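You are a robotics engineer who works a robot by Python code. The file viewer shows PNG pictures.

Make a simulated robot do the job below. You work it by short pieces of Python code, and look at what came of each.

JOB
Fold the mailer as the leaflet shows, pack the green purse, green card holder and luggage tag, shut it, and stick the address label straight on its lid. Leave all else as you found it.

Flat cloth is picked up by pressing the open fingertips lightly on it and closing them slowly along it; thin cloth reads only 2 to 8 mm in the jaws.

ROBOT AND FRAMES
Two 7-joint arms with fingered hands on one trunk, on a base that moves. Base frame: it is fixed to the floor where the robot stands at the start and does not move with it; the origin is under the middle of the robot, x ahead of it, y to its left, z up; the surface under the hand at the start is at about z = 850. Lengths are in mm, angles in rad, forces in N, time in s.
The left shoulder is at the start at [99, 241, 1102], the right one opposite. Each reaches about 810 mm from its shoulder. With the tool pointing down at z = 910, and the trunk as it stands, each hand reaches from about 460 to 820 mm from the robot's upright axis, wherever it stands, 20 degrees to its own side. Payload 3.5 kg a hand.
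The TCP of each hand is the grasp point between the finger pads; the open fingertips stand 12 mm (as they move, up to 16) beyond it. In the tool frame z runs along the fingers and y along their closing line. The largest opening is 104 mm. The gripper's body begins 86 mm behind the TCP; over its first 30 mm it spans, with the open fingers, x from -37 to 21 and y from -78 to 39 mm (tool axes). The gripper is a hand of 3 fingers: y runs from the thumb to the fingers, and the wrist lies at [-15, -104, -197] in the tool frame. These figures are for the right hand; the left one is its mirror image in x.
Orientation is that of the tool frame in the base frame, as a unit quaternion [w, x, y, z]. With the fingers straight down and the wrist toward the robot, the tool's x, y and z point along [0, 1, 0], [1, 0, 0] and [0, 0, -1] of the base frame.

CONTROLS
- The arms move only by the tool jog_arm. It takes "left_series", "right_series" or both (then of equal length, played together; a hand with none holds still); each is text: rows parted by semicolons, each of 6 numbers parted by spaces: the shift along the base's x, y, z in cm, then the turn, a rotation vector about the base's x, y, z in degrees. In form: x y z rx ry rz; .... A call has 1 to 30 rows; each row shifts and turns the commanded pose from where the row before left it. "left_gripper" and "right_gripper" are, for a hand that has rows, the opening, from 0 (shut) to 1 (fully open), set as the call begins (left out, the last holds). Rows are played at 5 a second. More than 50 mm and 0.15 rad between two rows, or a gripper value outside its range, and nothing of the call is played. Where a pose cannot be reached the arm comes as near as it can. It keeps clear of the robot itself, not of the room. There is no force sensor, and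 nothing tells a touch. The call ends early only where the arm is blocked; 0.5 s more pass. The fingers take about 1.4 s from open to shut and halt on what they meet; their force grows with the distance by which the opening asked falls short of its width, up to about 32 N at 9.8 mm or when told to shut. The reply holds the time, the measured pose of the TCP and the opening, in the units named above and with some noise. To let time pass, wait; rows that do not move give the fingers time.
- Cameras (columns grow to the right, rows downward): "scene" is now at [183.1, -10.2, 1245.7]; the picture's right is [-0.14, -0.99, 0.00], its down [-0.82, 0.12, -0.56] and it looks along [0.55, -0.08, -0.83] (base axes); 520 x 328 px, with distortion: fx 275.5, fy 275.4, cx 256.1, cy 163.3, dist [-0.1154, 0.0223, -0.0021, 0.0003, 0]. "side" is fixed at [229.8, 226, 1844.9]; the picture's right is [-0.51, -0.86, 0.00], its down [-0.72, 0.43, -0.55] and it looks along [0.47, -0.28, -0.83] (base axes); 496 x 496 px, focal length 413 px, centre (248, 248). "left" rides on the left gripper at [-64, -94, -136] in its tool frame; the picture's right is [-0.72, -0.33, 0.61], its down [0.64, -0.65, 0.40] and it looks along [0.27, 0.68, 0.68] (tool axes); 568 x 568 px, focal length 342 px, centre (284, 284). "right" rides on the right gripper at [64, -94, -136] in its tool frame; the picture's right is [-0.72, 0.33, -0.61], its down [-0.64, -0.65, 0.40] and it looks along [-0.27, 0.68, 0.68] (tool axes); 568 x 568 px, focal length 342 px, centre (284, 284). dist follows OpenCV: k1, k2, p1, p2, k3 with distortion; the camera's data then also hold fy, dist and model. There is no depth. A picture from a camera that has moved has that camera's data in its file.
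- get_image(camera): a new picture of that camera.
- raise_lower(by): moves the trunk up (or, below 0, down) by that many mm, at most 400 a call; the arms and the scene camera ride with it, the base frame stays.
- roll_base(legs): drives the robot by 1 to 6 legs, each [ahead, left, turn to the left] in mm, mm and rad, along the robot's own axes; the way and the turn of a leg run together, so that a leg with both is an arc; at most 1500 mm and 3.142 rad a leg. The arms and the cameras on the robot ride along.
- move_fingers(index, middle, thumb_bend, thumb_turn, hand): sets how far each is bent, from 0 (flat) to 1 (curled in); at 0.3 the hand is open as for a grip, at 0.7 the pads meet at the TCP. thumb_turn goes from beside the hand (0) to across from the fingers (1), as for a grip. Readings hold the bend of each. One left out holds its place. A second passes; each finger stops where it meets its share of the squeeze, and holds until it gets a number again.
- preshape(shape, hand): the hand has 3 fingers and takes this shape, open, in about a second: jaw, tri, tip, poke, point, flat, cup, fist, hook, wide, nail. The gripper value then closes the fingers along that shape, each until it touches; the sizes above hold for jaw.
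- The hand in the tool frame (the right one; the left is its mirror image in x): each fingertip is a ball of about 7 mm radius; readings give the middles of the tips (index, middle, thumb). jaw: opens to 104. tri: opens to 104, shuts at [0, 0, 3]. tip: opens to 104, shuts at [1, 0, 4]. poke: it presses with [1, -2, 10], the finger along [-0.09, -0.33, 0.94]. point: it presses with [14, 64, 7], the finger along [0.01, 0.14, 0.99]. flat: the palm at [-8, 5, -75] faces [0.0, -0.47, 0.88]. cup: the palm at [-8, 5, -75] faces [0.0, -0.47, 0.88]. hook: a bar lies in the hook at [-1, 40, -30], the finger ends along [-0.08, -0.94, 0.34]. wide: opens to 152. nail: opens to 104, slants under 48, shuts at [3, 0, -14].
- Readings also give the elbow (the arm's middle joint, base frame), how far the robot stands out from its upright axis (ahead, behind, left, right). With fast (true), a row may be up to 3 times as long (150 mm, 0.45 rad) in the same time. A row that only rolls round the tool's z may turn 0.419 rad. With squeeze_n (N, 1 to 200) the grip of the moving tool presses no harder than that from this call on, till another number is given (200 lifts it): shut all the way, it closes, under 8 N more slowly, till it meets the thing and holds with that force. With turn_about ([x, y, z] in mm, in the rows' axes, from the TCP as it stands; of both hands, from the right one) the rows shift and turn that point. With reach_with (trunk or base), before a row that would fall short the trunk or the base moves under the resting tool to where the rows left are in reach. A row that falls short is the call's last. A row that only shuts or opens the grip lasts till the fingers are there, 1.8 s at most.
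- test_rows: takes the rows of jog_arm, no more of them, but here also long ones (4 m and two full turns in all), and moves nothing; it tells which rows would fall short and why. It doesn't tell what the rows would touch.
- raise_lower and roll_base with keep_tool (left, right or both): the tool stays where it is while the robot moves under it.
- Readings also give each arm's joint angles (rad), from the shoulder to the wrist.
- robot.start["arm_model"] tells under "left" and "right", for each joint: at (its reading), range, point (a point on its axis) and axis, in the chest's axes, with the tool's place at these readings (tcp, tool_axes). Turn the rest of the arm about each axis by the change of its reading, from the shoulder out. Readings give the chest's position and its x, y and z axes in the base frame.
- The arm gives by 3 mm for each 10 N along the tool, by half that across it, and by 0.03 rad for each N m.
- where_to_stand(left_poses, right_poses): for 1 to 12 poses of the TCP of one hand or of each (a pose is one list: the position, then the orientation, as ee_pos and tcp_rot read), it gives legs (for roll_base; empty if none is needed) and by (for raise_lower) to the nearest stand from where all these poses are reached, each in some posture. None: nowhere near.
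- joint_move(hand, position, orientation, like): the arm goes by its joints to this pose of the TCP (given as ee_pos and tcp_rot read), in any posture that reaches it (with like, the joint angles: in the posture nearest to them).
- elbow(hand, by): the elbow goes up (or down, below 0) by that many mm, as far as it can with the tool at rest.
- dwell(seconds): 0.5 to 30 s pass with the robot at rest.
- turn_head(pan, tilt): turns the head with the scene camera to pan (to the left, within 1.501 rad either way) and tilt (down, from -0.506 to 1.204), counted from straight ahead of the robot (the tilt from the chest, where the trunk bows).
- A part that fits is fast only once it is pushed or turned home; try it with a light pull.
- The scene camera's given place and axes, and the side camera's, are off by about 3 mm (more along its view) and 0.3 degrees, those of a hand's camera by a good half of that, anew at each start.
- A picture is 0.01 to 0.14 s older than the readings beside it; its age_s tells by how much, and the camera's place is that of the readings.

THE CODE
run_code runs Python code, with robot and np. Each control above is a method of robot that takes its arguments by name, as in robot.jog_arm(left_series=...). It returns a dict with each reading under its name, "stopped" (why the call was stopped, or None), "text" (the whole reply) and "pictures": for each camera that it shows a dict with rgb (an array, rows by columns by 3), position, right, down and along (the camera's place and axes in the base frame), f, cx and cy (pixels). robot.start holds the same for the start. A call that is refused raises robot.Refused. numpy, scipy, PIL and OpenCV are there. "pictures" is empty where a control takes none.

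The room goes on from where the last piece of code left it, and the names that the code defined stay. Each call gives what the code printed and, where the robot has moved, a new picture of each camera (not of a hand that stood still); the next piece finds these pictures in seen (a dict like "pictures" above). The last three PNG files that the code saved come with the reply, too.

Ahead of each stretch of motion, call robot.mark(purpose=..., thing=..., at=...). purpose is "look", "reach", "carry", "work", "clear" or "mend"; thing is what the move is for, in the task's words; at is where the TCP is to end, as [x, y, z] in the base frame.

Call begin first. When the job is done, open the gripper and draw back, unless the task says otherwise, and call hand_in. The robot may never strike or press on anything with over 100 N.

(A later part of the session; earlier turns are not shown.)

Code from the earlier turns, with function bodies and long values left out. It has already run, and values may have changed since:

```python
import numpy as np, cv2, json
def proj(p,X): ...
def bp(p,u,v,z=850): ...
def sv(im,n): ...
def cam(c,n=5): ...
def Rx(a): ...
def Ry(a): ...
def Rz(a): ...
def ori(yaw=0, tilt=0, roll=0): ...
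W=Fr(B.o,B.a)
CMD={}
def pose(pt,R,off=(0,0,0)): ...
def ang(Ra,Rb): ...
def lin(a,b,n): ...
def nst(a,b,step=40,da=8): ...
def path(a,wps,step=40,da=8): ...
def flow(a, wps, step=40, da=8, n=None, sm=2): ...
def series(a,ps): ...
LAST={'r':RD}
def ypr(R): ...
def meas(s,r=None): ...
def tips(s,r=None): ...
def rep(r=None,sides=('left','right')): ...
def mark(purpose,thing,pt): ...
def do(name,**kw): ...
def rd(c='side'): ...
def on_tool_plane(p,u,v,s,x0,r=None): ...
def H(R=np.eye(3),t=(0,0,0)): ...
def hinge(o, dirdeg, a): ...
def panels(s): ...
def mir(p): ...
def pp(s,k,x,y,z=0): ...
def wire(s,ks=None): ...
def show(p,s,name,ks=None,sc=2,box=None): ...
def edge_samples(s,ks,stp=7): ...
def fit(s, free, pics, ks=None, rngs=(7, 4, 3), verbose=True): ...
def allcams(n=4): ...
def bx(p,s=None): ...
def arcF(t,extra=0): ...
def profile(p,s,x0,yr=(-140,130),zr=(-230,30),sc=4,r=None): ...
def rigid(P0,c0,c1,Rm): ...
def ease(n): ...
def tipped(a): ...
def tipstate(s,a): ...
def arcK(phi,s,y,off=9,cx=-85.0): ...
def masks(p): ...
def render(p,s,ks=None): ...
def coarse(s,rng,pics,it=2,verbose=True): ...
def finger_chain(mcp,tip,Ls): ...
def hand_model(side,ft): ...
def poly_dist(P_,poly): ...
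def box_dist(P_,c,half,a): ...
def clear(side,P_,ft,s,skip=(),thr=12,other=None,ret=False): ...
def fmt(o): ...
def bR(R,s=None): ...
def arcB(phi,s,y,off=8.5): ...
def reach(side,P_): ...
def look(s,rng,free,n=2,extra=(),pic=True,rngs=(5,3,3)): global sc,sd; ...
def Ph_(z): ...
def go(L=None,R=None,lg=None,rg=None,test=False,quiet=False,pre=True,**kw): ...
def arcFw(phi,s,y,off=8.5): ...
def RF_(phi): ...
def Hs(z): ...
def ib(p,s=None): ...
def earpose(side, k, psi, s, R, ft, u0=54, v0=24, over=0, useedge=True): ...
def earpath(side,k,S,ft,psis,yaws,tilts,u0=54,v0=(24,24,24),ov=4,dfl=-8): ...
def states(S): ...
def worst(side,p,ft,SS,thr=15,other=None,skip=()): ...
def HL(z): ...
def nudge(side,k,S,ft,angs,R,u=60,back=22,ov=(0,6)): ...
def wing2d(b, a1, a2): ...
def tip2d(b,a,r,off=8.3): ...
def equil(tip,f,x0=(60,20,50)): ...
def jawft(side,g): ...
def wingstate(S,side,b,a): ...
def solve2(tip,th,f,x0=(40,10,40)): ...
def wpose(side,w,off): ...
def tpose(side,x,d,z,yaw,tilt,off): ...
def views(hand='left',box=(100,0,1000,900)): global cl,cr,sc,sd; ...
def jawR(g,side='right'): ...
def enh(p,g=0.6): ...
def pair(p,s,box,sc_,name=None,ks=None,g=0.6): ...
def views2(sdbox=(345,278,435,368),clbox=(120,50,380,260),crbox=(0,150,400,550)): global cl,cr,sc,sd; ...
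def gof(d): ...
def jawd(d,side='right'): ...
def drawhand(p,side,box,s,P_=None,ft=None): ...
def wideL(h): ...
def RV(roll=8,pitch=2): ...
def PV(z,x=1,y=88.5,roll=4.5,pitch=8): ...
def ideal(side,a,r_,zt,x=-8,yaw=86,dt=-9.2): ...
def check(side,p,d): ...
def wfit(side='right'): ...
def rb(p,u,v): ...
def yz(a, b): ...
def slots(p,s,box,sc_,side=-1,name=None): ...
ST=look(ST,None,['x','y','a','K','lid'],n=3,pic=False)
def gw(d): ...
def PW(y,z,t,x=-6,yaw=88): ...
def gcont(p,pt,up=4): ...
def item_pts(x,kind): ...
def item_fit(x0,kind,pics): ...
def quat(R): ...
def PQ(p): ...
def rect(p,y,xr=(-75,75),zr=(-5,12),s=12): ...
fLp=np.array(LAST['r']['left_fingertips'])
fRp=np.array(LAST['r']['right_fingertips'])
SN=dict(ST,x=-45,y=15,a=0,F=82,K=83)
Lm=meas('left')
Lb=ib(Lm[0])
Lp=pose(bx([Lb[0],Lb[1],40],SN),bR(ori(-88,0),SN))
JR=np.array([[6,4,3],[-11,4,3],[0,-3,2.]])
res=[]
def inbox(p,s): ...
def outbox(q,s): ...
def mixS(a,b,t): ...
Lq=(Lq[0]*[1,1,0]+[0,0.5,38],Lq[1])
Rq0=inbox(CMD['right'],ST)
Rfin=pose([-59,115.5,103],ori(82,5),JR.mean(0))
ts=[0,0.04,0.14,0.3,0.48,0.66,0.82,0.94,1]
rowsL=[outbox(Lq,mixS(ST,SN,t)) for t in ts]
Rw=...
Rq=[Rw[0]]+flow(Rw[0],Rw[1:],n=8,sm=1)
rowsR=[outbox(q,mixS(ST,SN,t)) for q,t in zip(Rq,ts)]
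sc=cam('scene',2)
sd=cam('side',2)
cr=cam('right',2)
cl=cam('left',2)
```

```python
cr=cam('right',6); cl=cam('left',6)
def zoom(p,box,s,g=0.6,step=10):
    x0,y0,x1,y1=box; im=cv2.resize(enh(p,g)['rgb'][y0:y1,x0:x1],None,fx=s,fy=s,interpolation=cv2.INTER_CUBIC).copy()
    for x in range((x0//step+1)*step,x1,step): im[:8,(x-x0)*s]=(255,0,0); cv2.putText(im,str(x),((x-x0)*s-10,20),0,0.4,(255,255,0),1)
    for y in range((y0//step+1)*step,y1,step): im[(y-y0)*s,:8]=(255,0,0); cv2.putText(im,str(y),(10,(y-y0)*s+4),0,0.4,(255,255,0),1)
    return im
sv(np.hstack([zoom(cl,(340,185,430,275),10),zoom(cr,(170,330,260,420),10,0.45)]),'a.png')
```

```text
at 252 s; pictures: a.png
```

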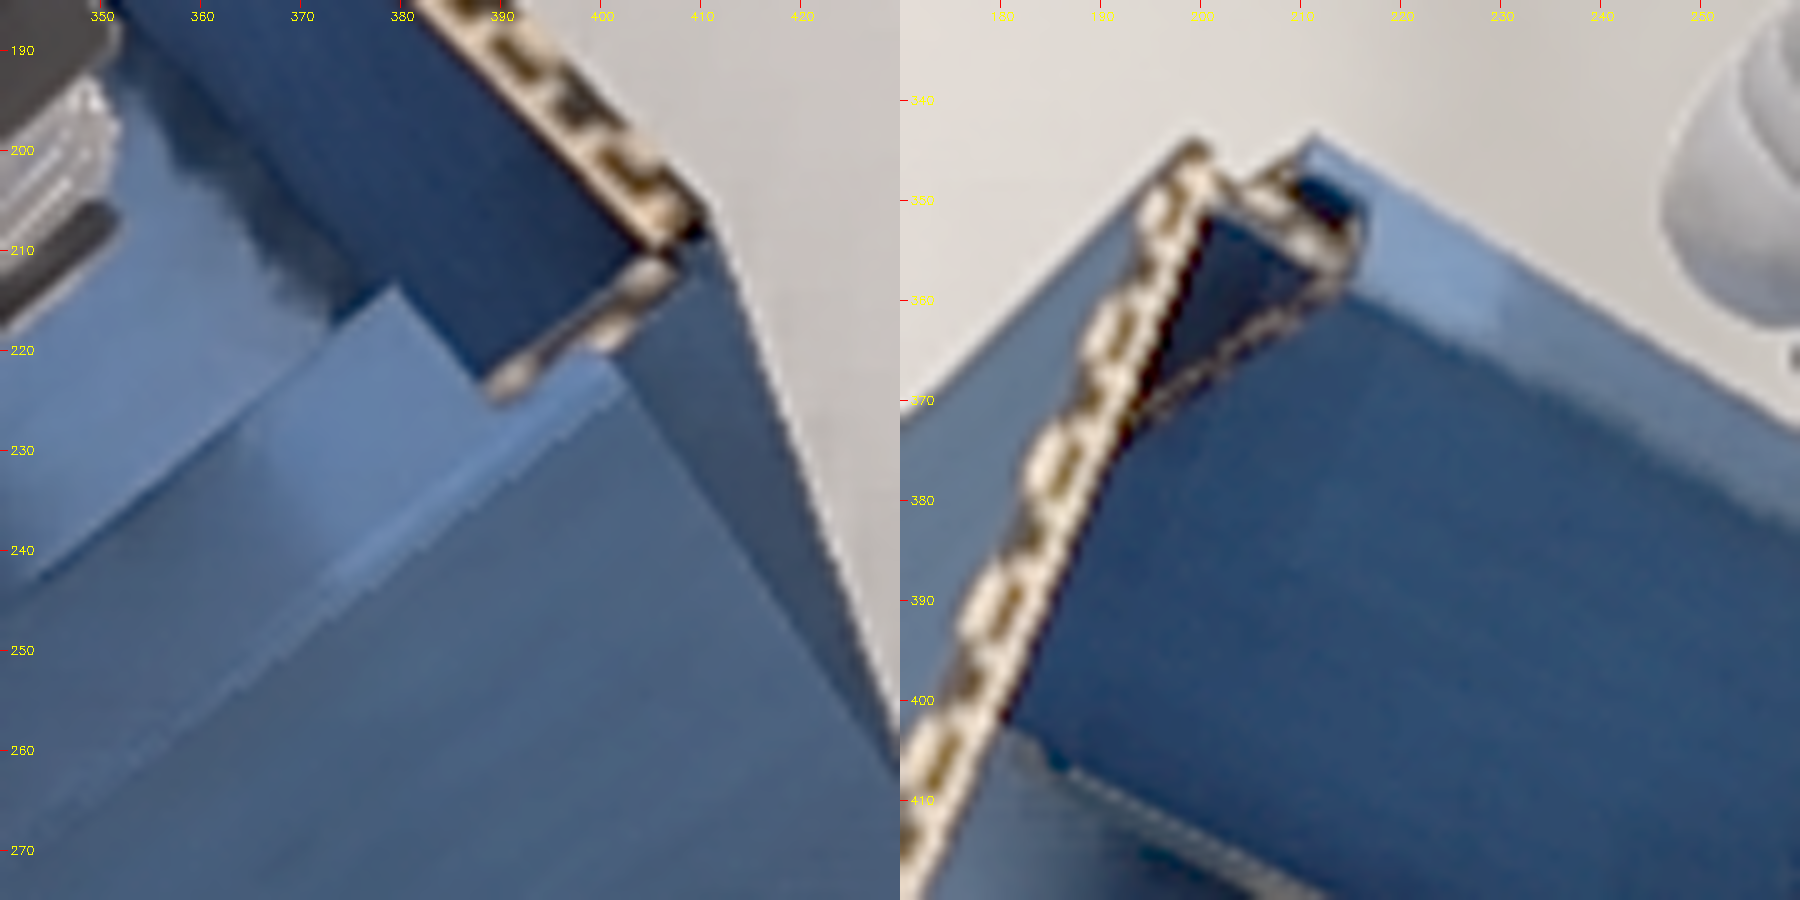

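```python
def T2(*obs):
    A=np.zeros((3,3)); b=np.zeros(3); L_=[]
    for p,u,v in obs:
        o=np.array(p['position']); d=bp(p,u,v,z=700 if True else 0)-o
        if d@p['along']<0: d=-d
        d/=np.linalg.norm(d); M=np.eye(3)-np.outer(d,d); A+=M; b+=M@o; L_.append((o,M))
    X=np.linalg.solve(A,b); return W.l(X),[round(float(np.linalg.norm(M@(X-o))),1) for o,M in L_]
for nm,a,b in[('inner top',(379.5,213.3),(215,358.5)),('outer top',(403,223.5),(211.5,343.3)),('F top outer',(411,205.5),(199.5,343.5))]:
    X,e=T2((cl,*a),(cr,*b)); print(nm,X.round(1),e)
print(tips('right').round(1),tips('left').round(1))
for nm,tp in(('R',tips('right')),):
    print(proj(cl,W.w(tp)).round(1),proj(cr,W.w(tp)).round(1))
```

```text
inner top [-120.9  126.6   75.3] [1.9, 1.9]
outer top [-124.7  135.4   72.6] [2.0, 2.0]
F top outer [-131.2  131.6   72.8] [2.0, 2.0]
[[-110.9  128.2  101.3]
 [ -92.9  126.   101.3]
 [-102.5  126.6  103.6]] [[-53.1 122.5  39.4]
 [-38.3 121.7  39.2]
 [-49.1 140.   43.3]]
[[325.9 202.5]
 [285.2 233.4]
 [302.4 213.4]] [[256.4 346. ]
 [282.7 366.2]
 [271.5 354.9]]
at 252 s; pictures: none, as the robot has not moved
```

```python
print(W.l(bp(cr,215,358.5,850+75.3)).round(1),W.l(bp(cl,379.5,213.3,850+75.3)).round(1))
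crA=cr; clA=cl
CMD['right']=meas('right'); fR=np.array(LAST['r']['right_fingertips']); ctr=fR[:2].mean(0)
Rr=ori(87,3)
rows=[pose([-103,129,z],Rr,ctr) for z in(88,81,75,68)]
print(fmt(clear('right',rows[1],fR,None,thr=16,other=(meas('left'),fLp))))
mark('work','left side wall of the mailer: press its top down',rows[-1][0])
r=go(R=rows)
cr=cam('right',6); cl=cam('left',6)
sv(np.vstack([np.hstack([zoom(clA,(340,185,430,275),7),zoom(cl,(340,185,430,275),7)]),np.hstack([zoom(crA,(170,330,260,420),7,0.45),zoom(cr,(170,310,260,400),7,0.45)])]),'a.png')
```

```text
[-119.   126.2   75.3] [-122.6  127.5   75.3]
otherhand/palm:5.7 otherhand/middle:12.1
right T [-105.2  132.1   85. ] ypr [87.5  3.6 -0.4] err [ 1.4  2.1 14.7] aerr [ 0.6 -0.4  0.5] gap 0.0 bend [0.71, 0.73, 0.74, 1.0]
   tips [[-111.3, 132.8, 81.4], [-94.0, 130.3, 83.4], [-102.6, 131.0, 83.6]] q [1.145, -0.049, -0.991, 1.182, -1.951, 1.223, 2.559]
at 253 s; pictures: scene, right, side, a.png
```

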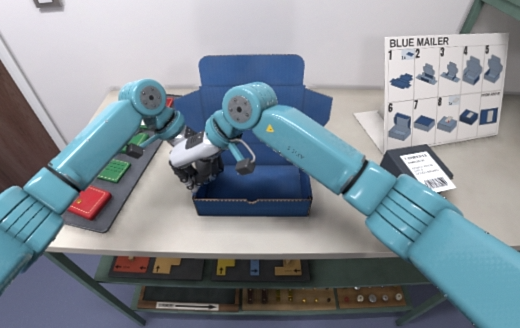

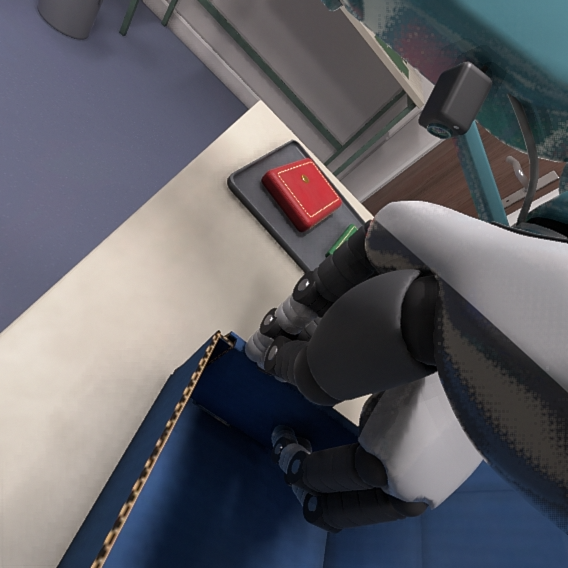

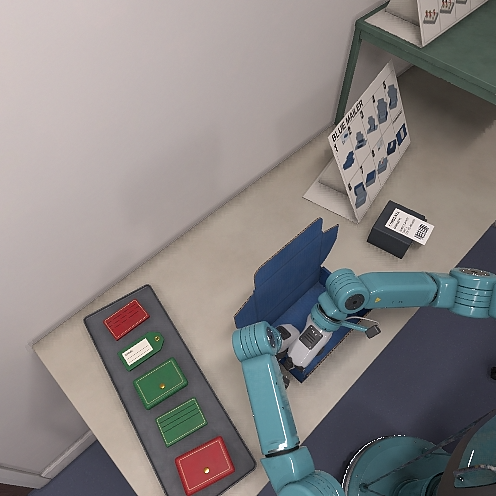

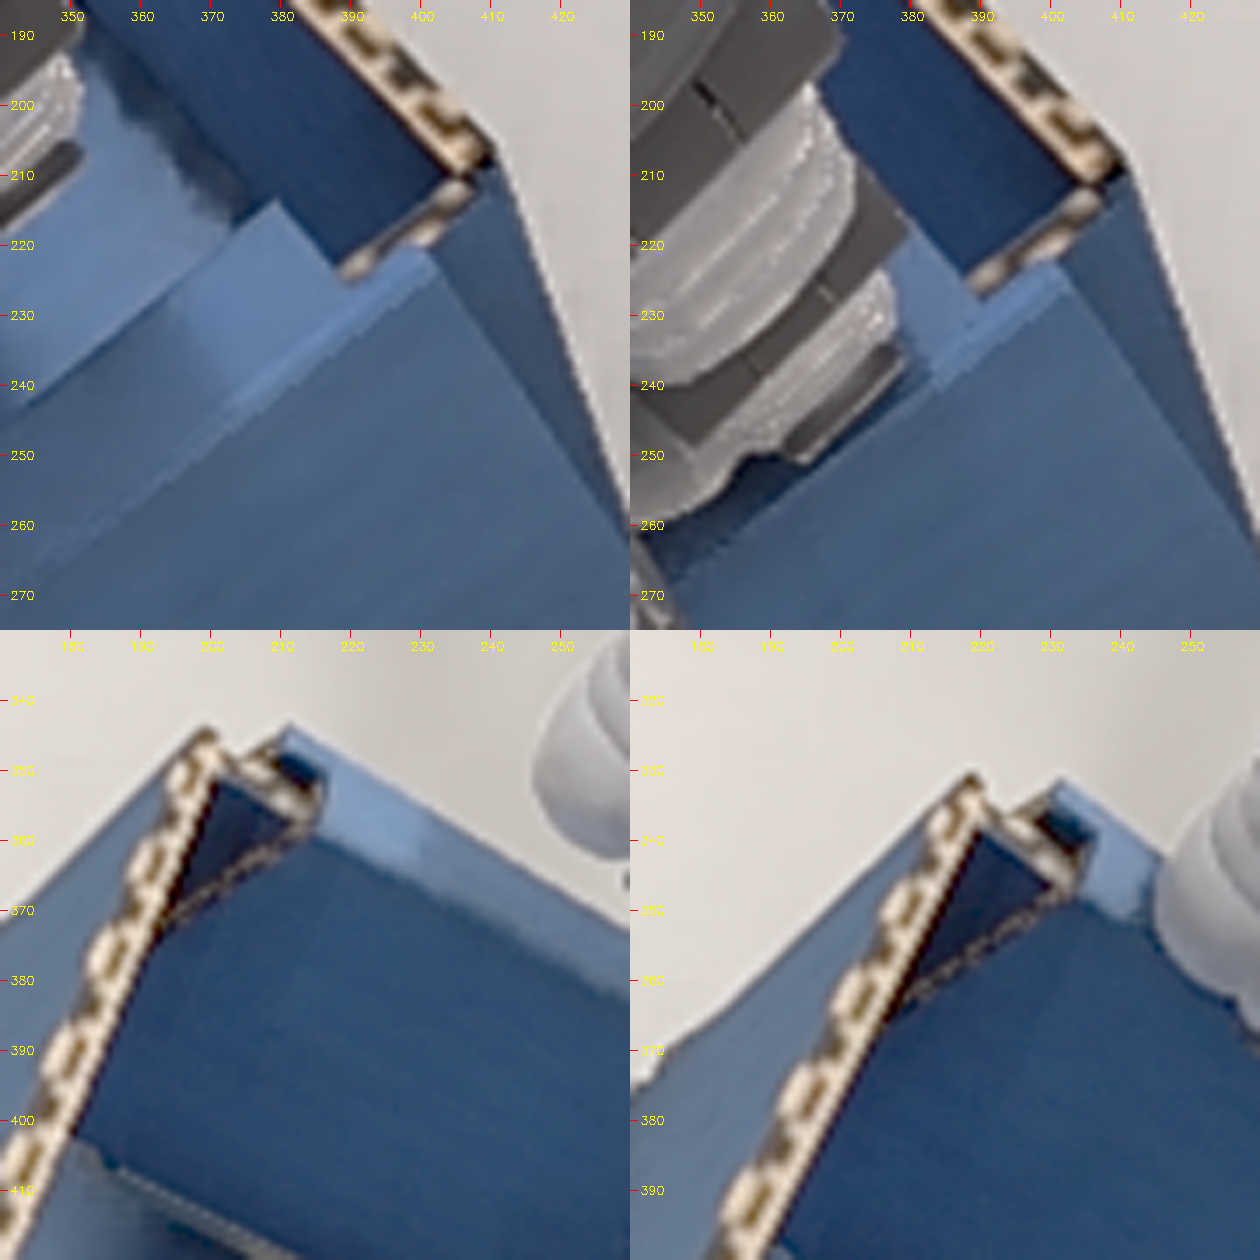

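```python
Rr=ori(89,1)
rows=[pose([-103,128.5,86],ori(88,2),ctr),pose([-104,125,86],Rr,ctr),pose([-104,125,79],Rr,ctr),pose([-104,125,73],Rr,ctr),pose([-104,125,67],Rr,ctr)]
print(fmt(clear('right',rows[2],fR,None,thr=16,other=(meas('left'),fLp))))
mark('work','left side wall of the mailer: press its top down',rows[-1][0])
crB=cr; clB=cl
r=go(R=rows)
cr=cam('right',6); cl=cam('left',6); print(tips('left').round(1),r['left_finger_gap'])
sv(np.vstack([np.hstack([zoom(clB,(340,185,430,275),7),zoom(cl,(340,185,430,275),7)]),np.hstack([zoom(crB,(170,320,260,430),7,0.4),zoom(cr,(170,320,260,430),7,0.4)])]),'a.png')
```

```text
otherhand/palm:6.3 otherhand/middle:13.1
right T [-108.7  130.7   84.3] ypr [89.3  2.   0. ] err [-1.1  4.7 15. ] aerr [ 1.  -0.   0.3] gap 0.0 bend [0.71, 0.72, 0.72, 1.0]
   tips [[-114.9, 131.1, 80.7], [-97.5, 129.3, 82.7], [-107.2, 127.8, 83.2]] q [1.22, -0.028, -1.107, 1.155, -1.84, 1.187, 2.555]
[[-54.6 120.9  37.2]
 [-39.2 120.9  38.2]
 [-48.8 139.1  42.3]] 15.7
at 254 s; pictures: scene, side, a.png
```

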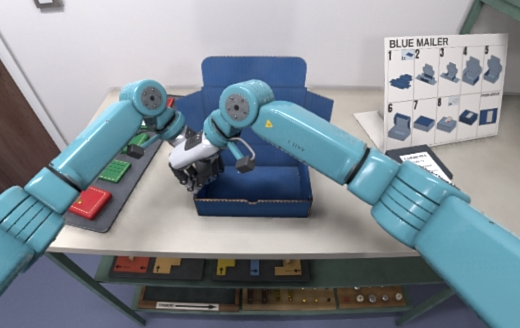

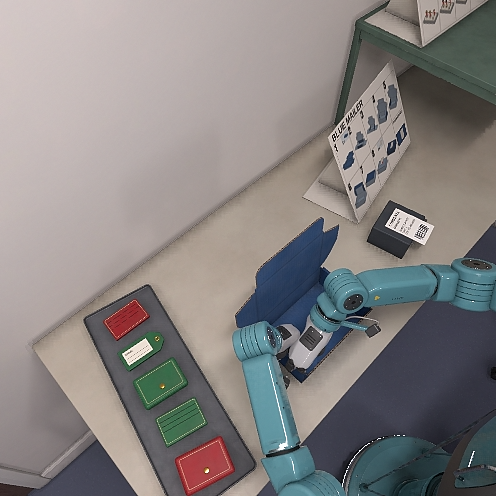

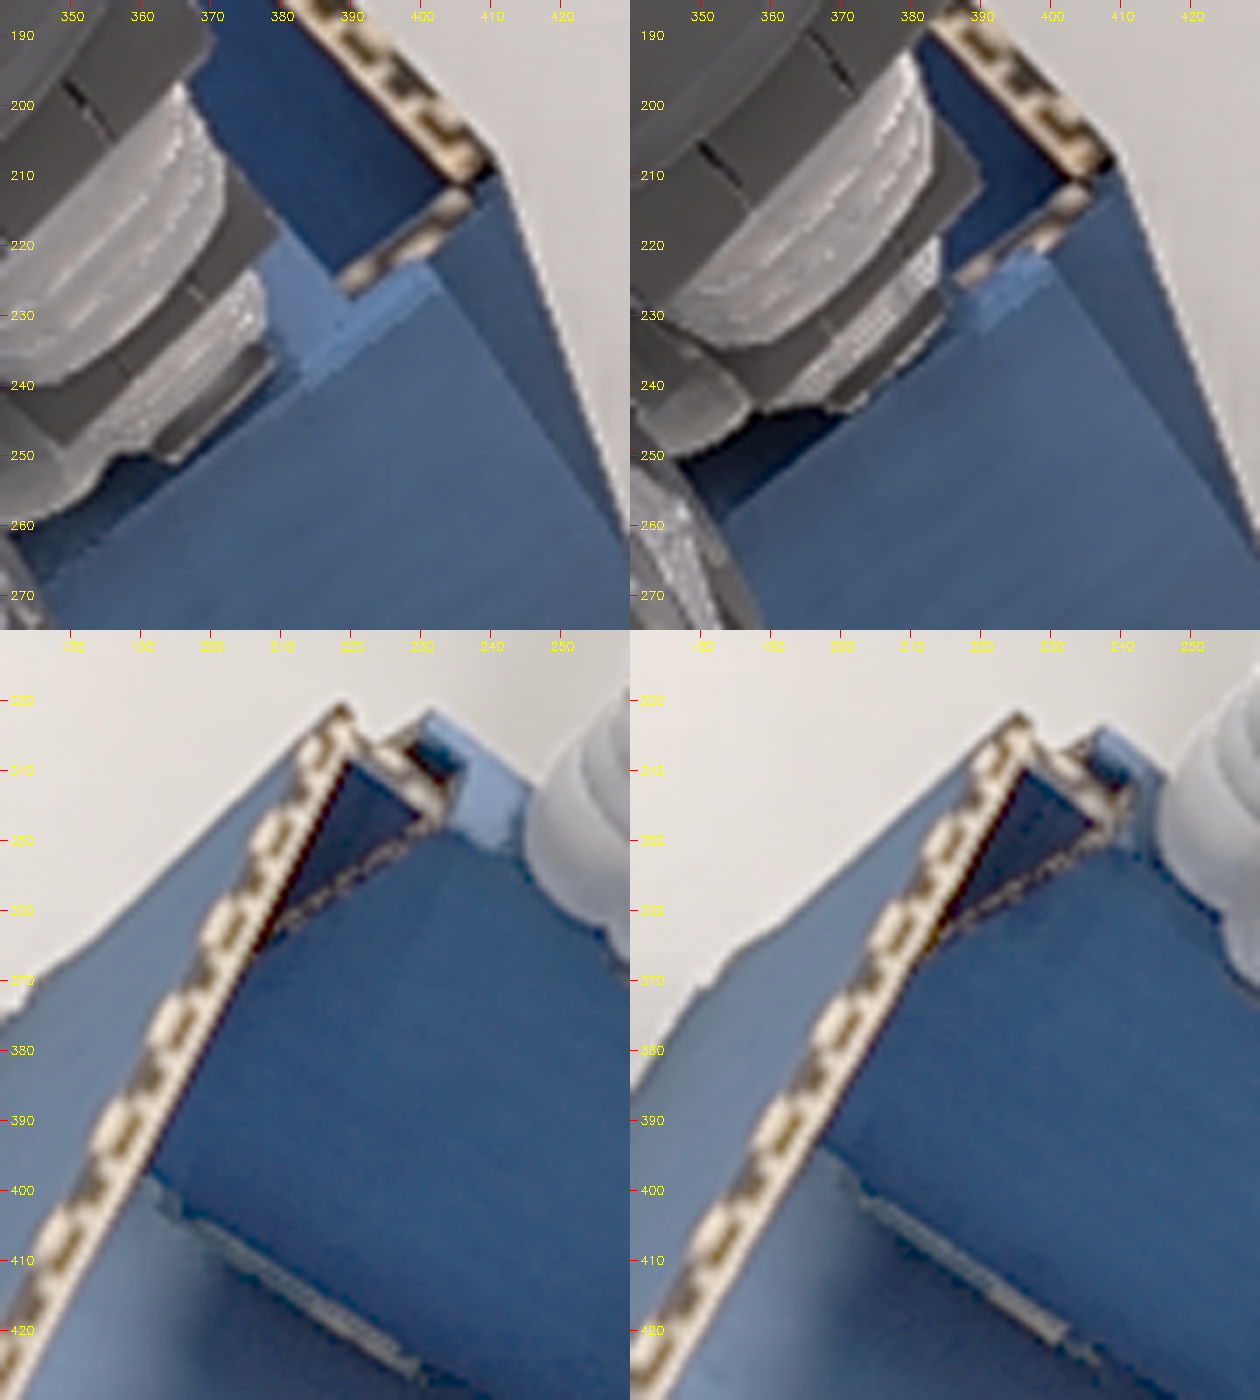

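```python
mark('clear','left side wall of the mailer',CMD['left'][0])
a=CMD['left']; crC=cr; clC=cl
r=go(L=[(a[0]+[1,0,2],a[1]),(a[0]+[3,0,4],a[1]),(a[0]+[5,0,6],a[1])],lg=gw(54))
print(tips('right').round(1))
cr=cam('right',6); cl=cam('left',4); sc=cam('scene',3)
sv(np.hstack([zoom(crC,(170,320,350,530),5,0.4),zoom(cr,(170,320,350,530),5,0.4)]),'a.png')
sv(zoom(cl,(120,100,460,440),3),'b.png')
```

```text
left T [-45.  135.5  45.4] ypr [-88.1  -8.1   0.3] err [-1.   1.5  1.4] aerr [ 0.1 -0.3 -0.1] gap 39.2 bend [0.54, 0.56, 0.58, 1.0]
   tips [[-48.1, 108.4, 38.3], [-33.4, 110.7, 39.2], [-44.2, 161.5, 47.0]] q [1.089, 0.346, -0.787, 1.166, 1.251, -1.499, -0.998]
[[-115.4  130.4   78.9]
 [ -95.3  127.8   82.1]
 [-106.3  129.6   81.9]]
at 256 s; pictures: scene, left, side, a.png, b.png
```

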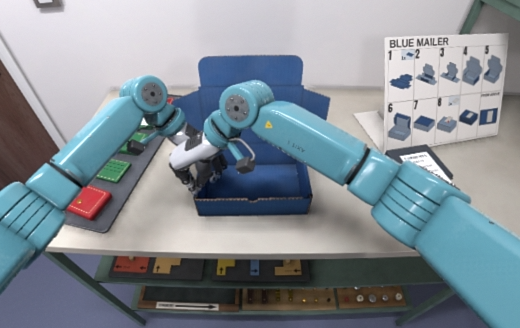

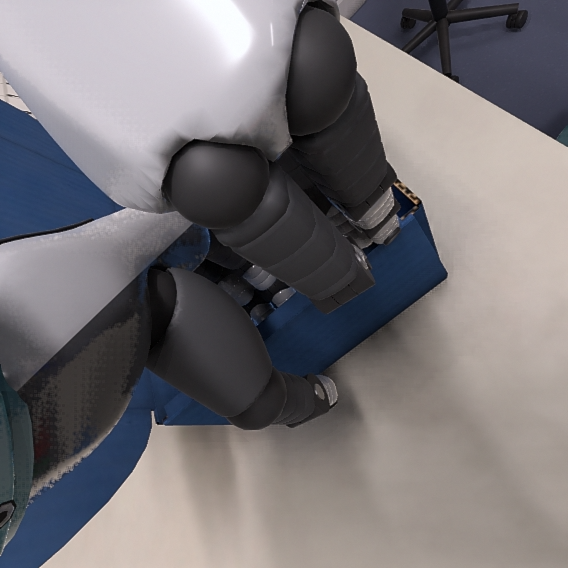

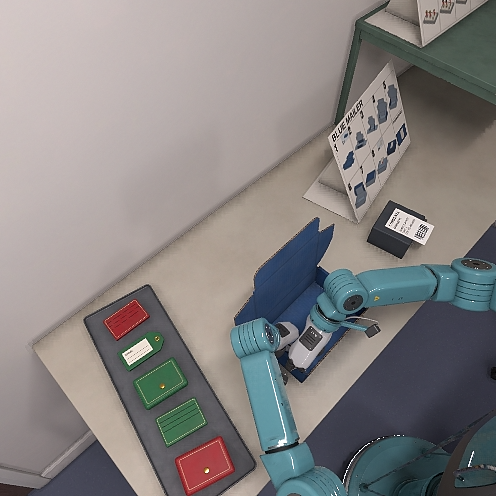

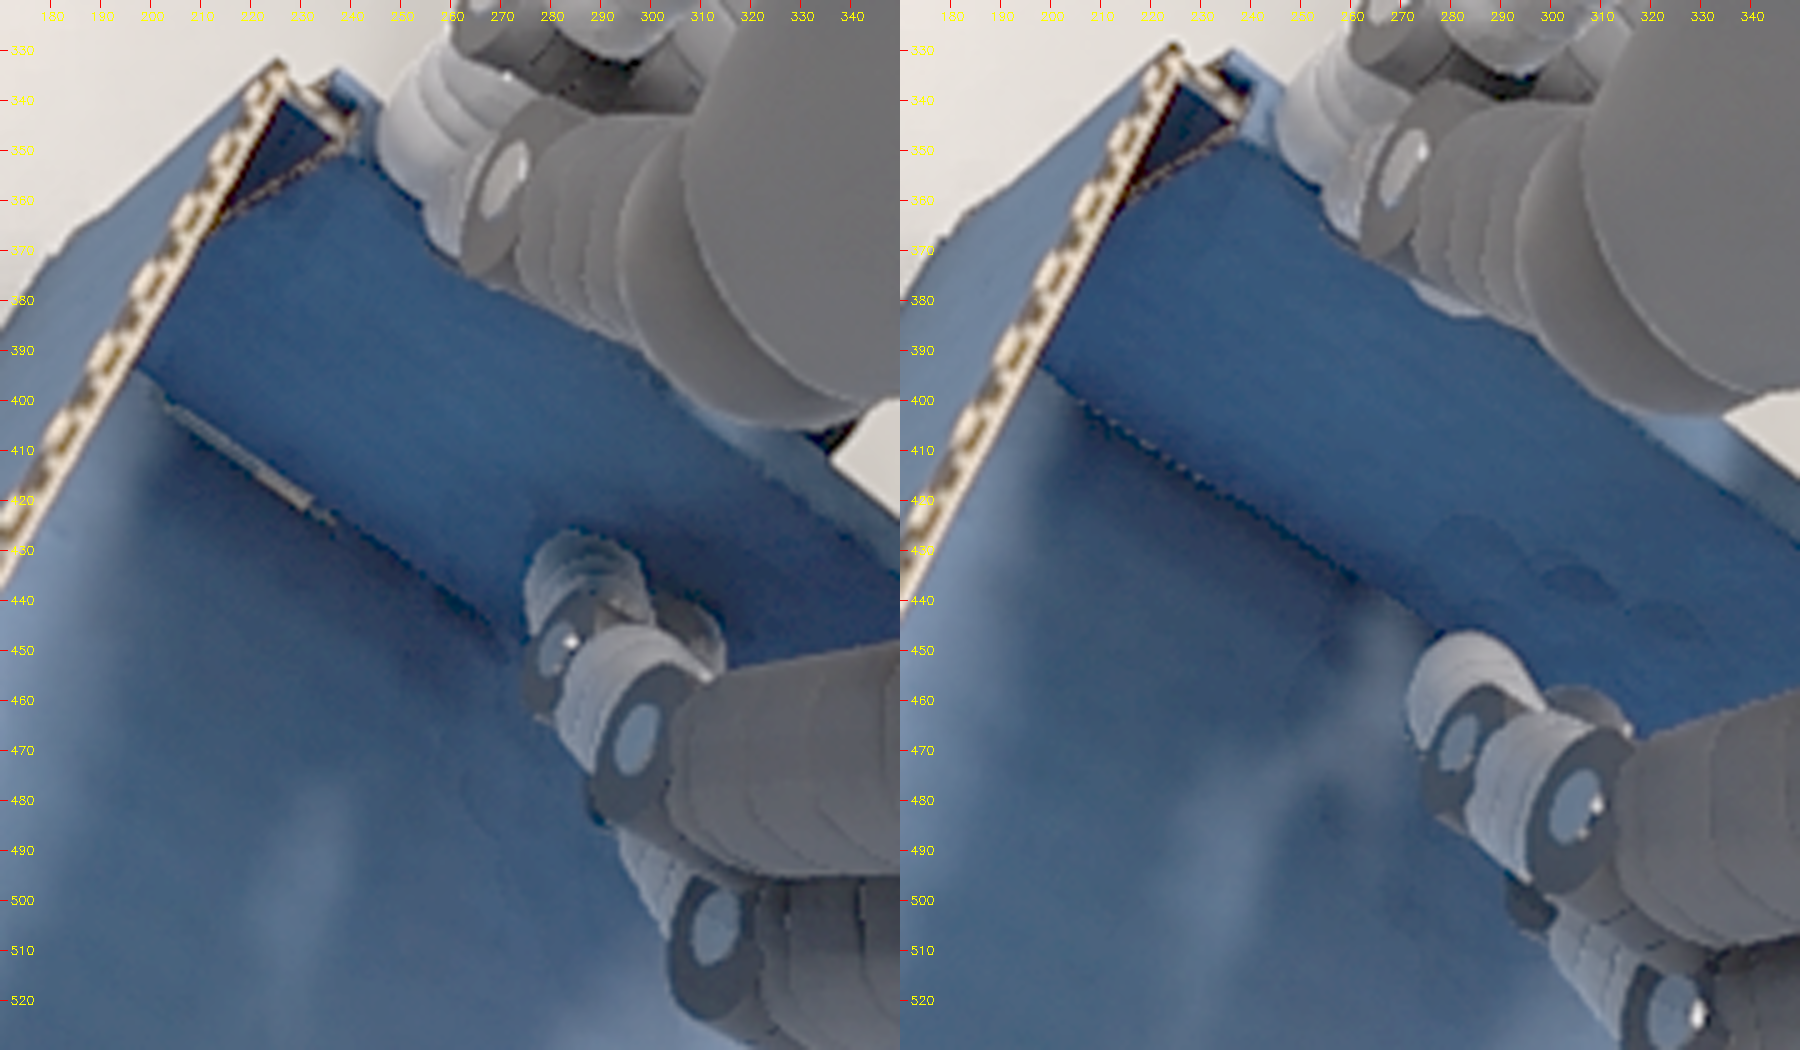

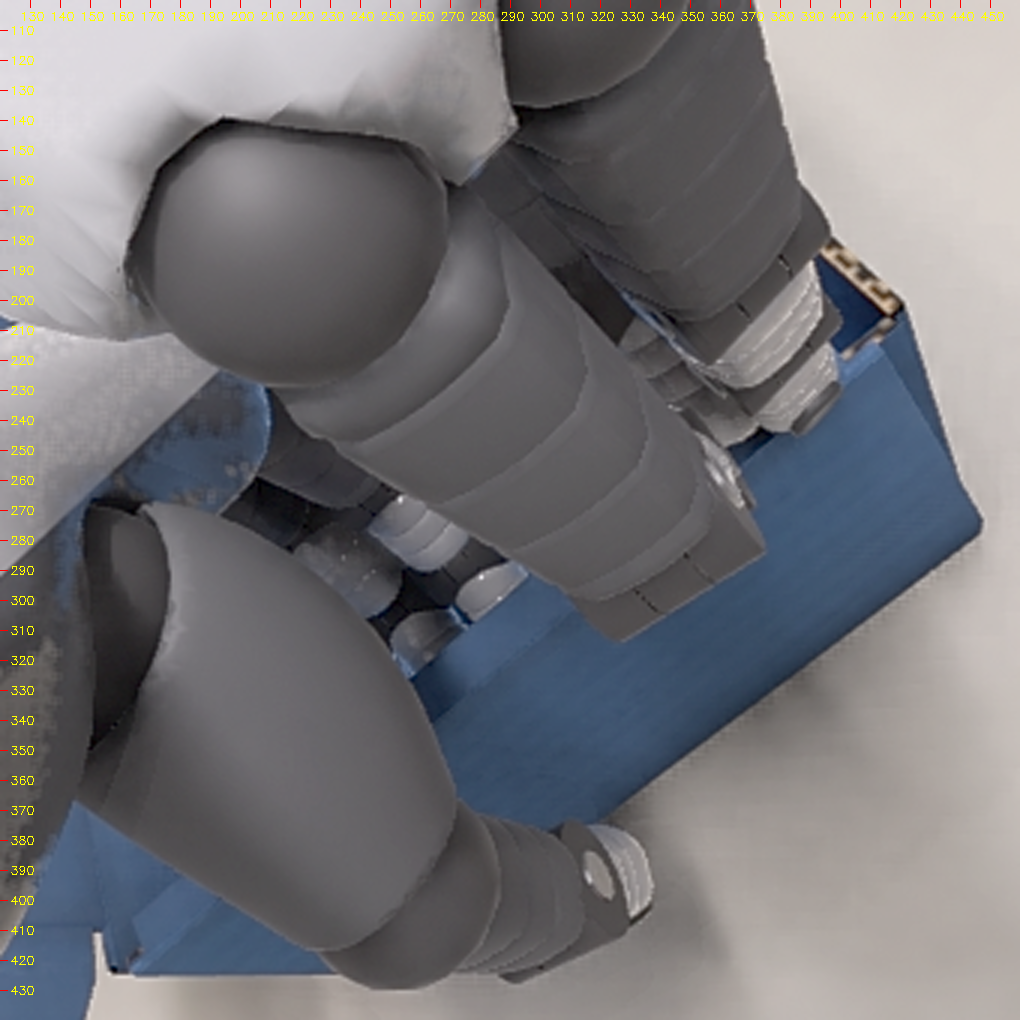

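```python
ST.update(x=-48.5,y=13.0,a=-0.9,K=84.5)
a=meas('right'); 
RA=pose(bx([-4,-118,39]),bR(ori(88,-2)))
wR=[(a[0]+[0,-3,20],a[1]),pose(bx([-62,60,125]),bR(ori(86,0))),pose(bx([-30,-60,128]),bR(ori(86,0))),pose(bx([-6,-118,112]),RA[1]),pose(bx([-4,-118,70]),RA[1]),RA]
rowsR=[wR[0]]+flow(wR[0],wR[1:],n=10,sm=1)
l=meas('left')
rowsL=[l]*3+[(l[0]+[0,0,z],l[1]) for z in(12,35,58)]
LH=pose(bx([-59,-114.5,108]),bR(ori(-87,2)))
rowsL+=flow(rowsL[-1],[pose(bx([-25,85,125]),bR(ori(-87,-4))),pose(bx([-62,0,128]),bR(ori(-86,0)))],n=5,sm=1)
fjR=jawd(54,'right'); fjL=jawd(54,'left')
for i,(pl,pr) in enumerate(zip(rowsL,rowsR)): print(i,ib(pr[0]).round(),fmt(clear('right',pr,fjR if i>1 else fR,ST,thr=12,other=(pl,fjL))),'|',ib(pl[0]).round(),fmt(clear('left',pl,fjL,ST,thr=10)))
print(reach('right',rowsR)); print(reach('left',rowsL+[LH]))
```

```text
0 [-60. 113. 103.]  | [  2. 123.  45.] iL/midtip:7.5 iL/idxtip:8.2
1 [-61.  83. 115.]  | [  2. 123.  45.] iL/midtip:7.5 iL/idxtip:8.2
2 [-58.  53. 123.]  | [  2. 123.  45.] iL/midtip:7.5 iL/idxtip:8.2
3 [-52.  23. 126.]  | [  2. 123.  57.] iL/midtip:8.0 iL/idxtip:8.7
4 [-44.  -8. 127.]  | [  2. 123.  80.] sL/midtip:8.8 iL/midtip:8.8 sL/idxtip:9.5 iL/idxtip:9.5
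5 [-35. -39. 127.]  | [  2. 123. 103.] 
6 [-26. -69. 124.]  | [-13. 101. 115.] 
7 [-15. -96. 116.]  | [-27.  78. 123.] 
8 [  -7. -113.   99.]  | [-39.  53. 126.] 
9 [  -4. -118.   71.]  | [-51.  26. 127.] 
10 [  -4. -118.   39.] iR/midtip:11.4 iR/idxtip:11.9 | [-62.  -0. 128.] 
every row is in reach
left hand would fall short: row 8, 9, 10, 11, 12 (row 8: the arm would meet the other arm; short by 5.0 mm and 0.0 rad; the last pose is in reach with the trunk moved by -150.0 mm; with reach_with the robot looks for a place from
at 256 s; pictures: scene, side
```

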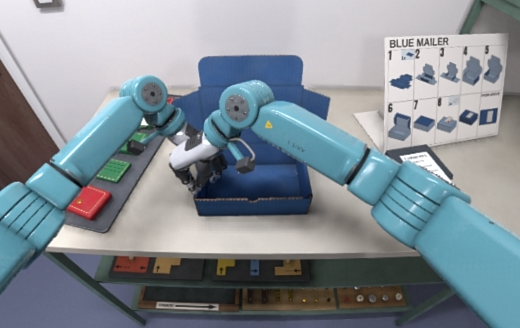

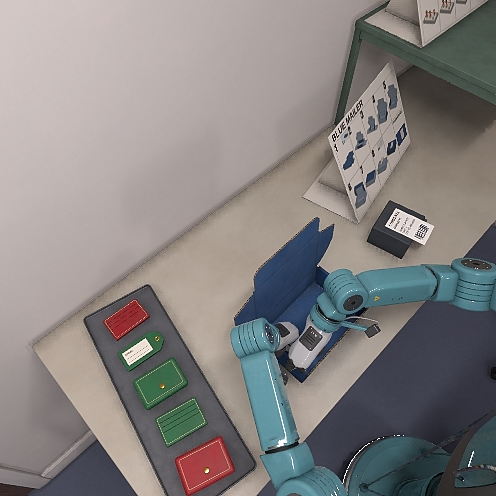

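```python
mark('clear','left side wall of the mailer',rowsR[0][0])
c=CMD['right']
r=go(R=[(c[0]+[0,1,17],c[1]),rowsR[0]],quiet=True); CMD['right']=meas('right')
crD=cam('right',4)
mark('reach','right side wall of the mailer',RA[0])
r=go(R=rowsR[1:],rg=gof(56))
sc=cam('scene',3); sd=cam('side',3); cr=cam('right',4); cl=cam('left',4)
S3=fit(ST,['x','y','a','K','lid','F'],[sc,sd,cl,cr],ks=['base','F','K','lid','tuck','lL','lR','oL','oR'],rngs=(6,4,3))
sv(zoom(crD,(170,320,350,530),5,0.4),'a.png'); sv(np.hstack([zoom(cr,(100,0,300,200),4),zoom(cl,(200,20,400,220),4)]),'b.png'); pair(sc,S3,(160,60,360,250),4,'c.png')
```

```text
right T [ -53.7 -108.4   39.7] ypr [87.1 -2.1  0.1] err [ 0.7 -3.5  0.7] aerr [-0.1  0.1  0. ] gap 44.1 bend [0.53, 0.53, 0.52, 1.0]
   tips [[-57.7, -79.0, 33.7], [-41.1, -80.7, 34.0], [-55.7, -137.6, 38.1]] q [1.129, 0.44, -0.983, 1.222, -1.663, 1.307, 2.178]
503 medres 0.27 {'x': '-45.3+-0.1', 'y': '15.3+-0.1', 'a': '1.3+-0.1', 'K': '85.9+-0.5', 'lid': '-1.3+-0.6', 'F': '84.7+-0.2'}
at 260 s; pictures: scene, right, side, a.png, b.png, c.png
```

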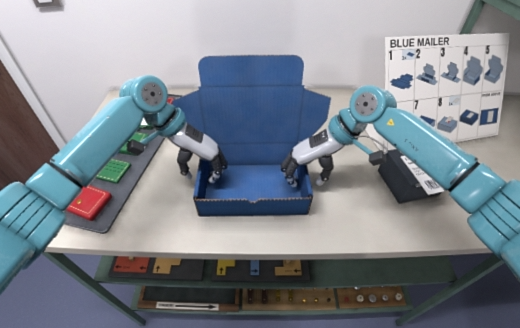

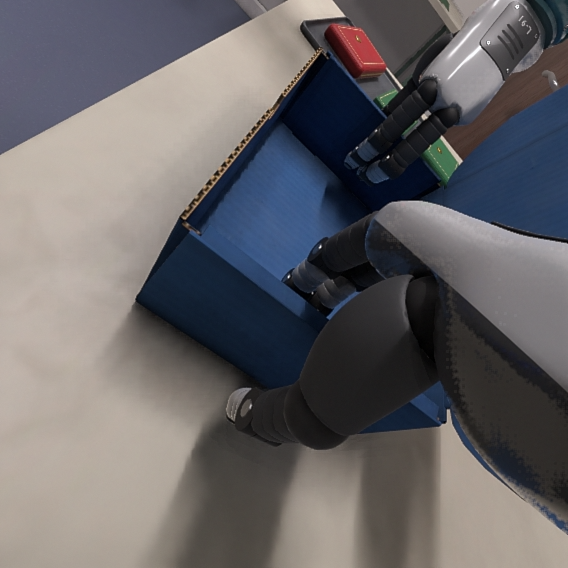

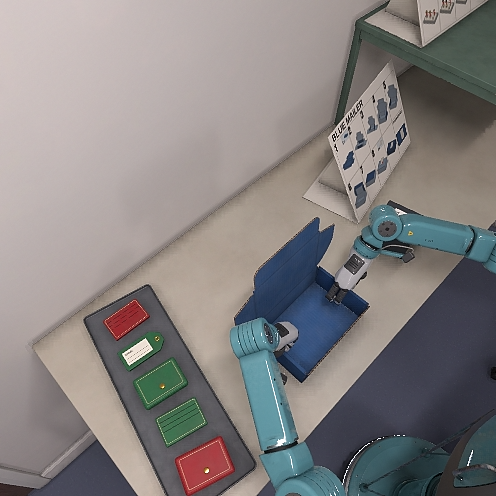

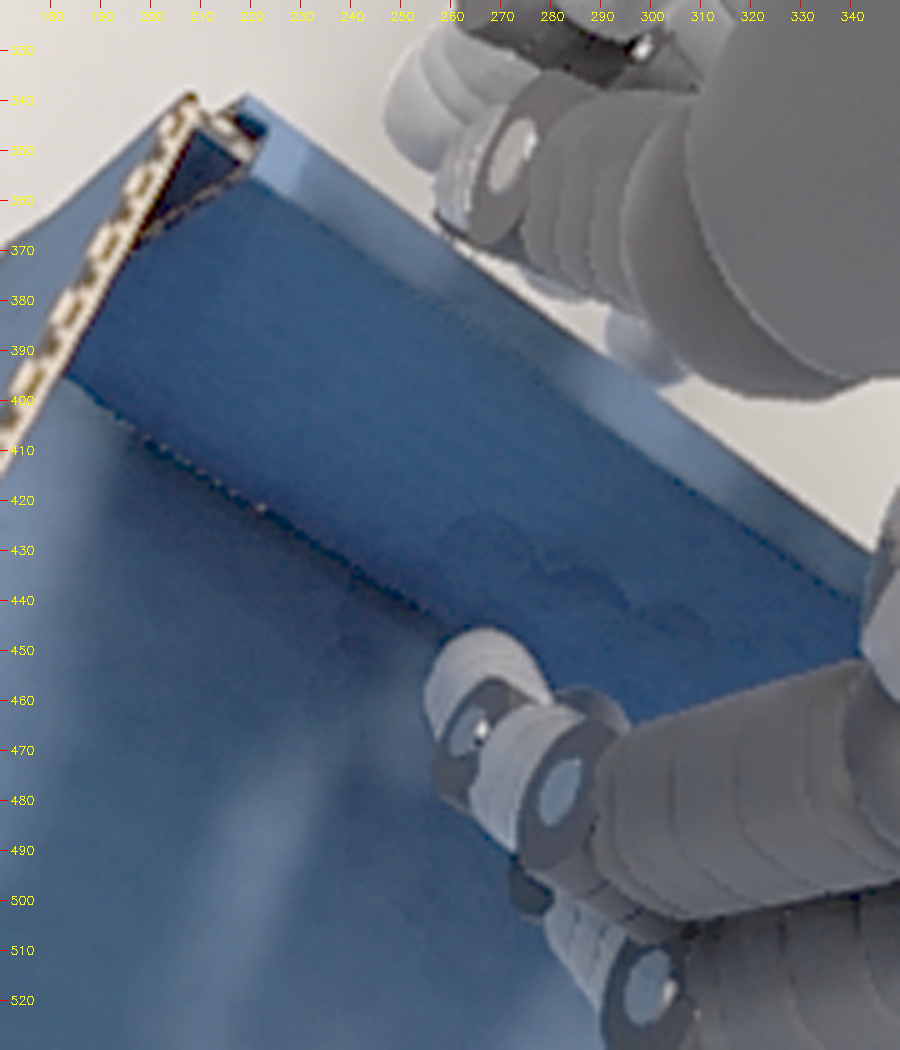

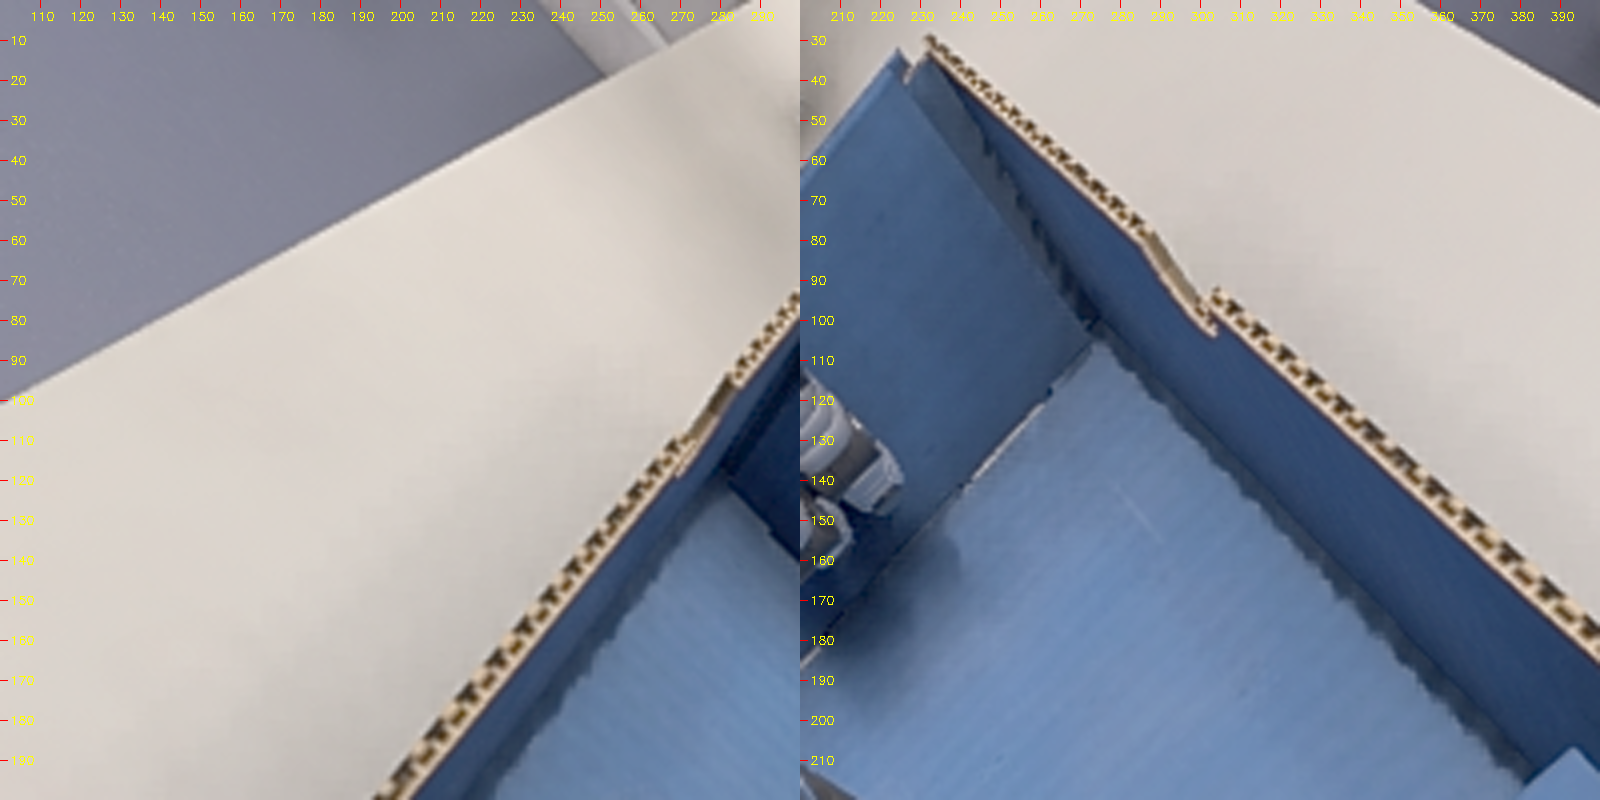

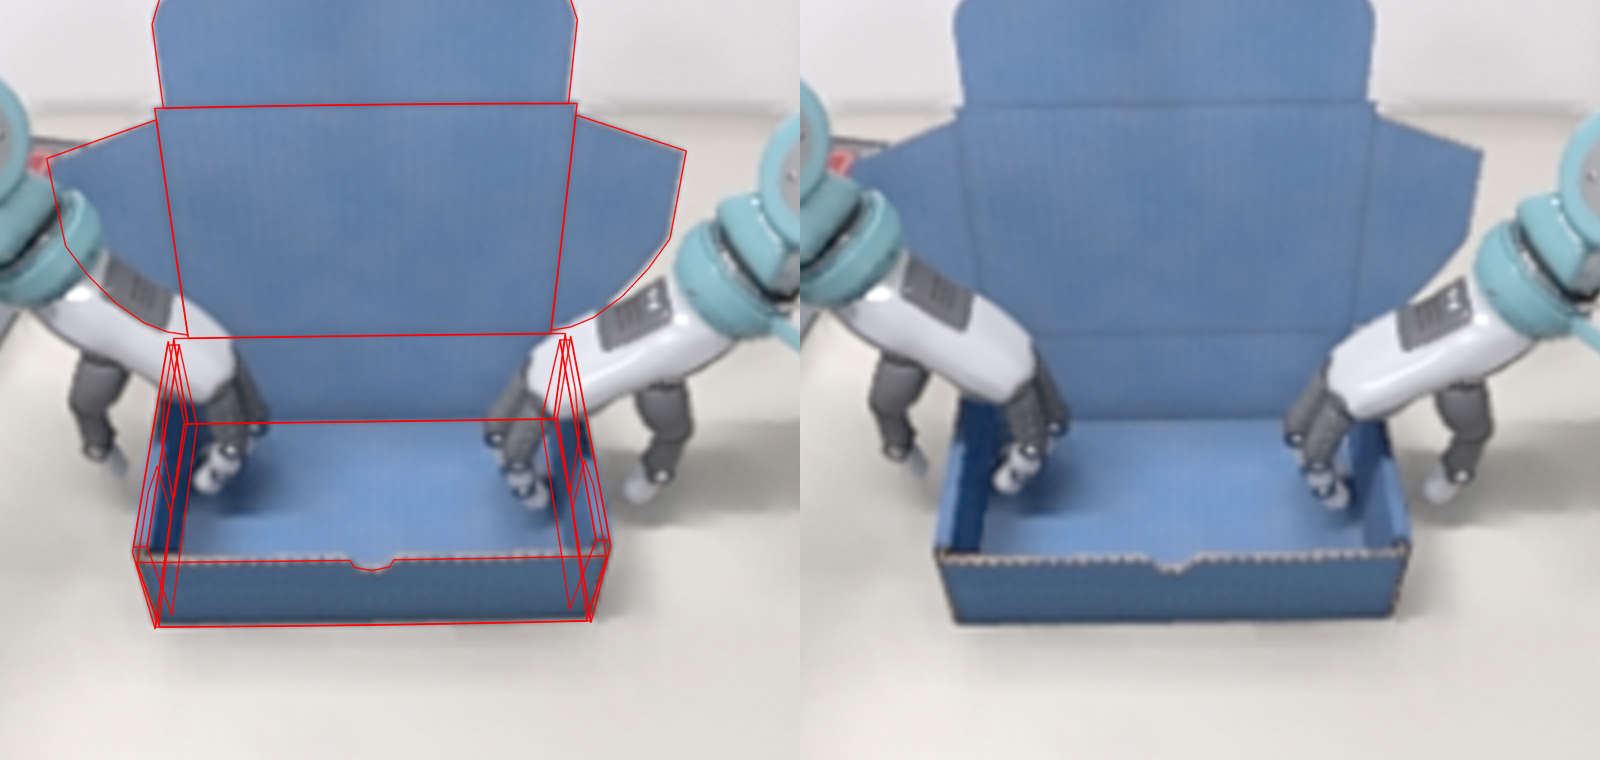

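```python
ST.update({k:S3[k] for k in('x','y','a','K','lid','F')})
cr=cam('right',10); cl=cam('left',10)
def rect2(p,y,g,**k):
    xr=(-75,10); zr=(-8,14); s=16
    xs=np.arange(xr[0],xr[1],1/s); zs=np.arange(zr[1],zr[0],-1/s); X,Z=np.meshgrid(xs,zs)
    Pw=np.stack([X,np.full_like(X,y),Z],-1)@Rz(ST['a']).T+[ST['x'],ST['y'],0]
    uv=proj(p,W.w(Pw)).astype(np.float32); im=cv2.remap(p['rgb'],uv[...,0]-0.5,uv[...,1]-0.5,cv2.INTER_CUBIC).astype(float)
    im=(255*(im/np.percentile(im,99.5)).clip(0,1)**g).astype(np.uint8).copy()
    for z in range(zr[0]+1,zr[1]): 
        r_=int((zr[1]-z)*s); im[r_,:14]=(255,0,0); cv2.putText(im,str(z),(16,r_+4),0,0.35,(255,255,0),1)
    return im
sv(np.vstack([rect2(cr,113,0.5),rect2(cl,-113,0.8)]),'a.png')
print(ib(W.l(cr['position'])).round(),ib(W.l(cl['position'])).round())
```

```text
[ -79. -207.  176.] [-61. 196. 193.]
at 260 s; pictures: a.png
```

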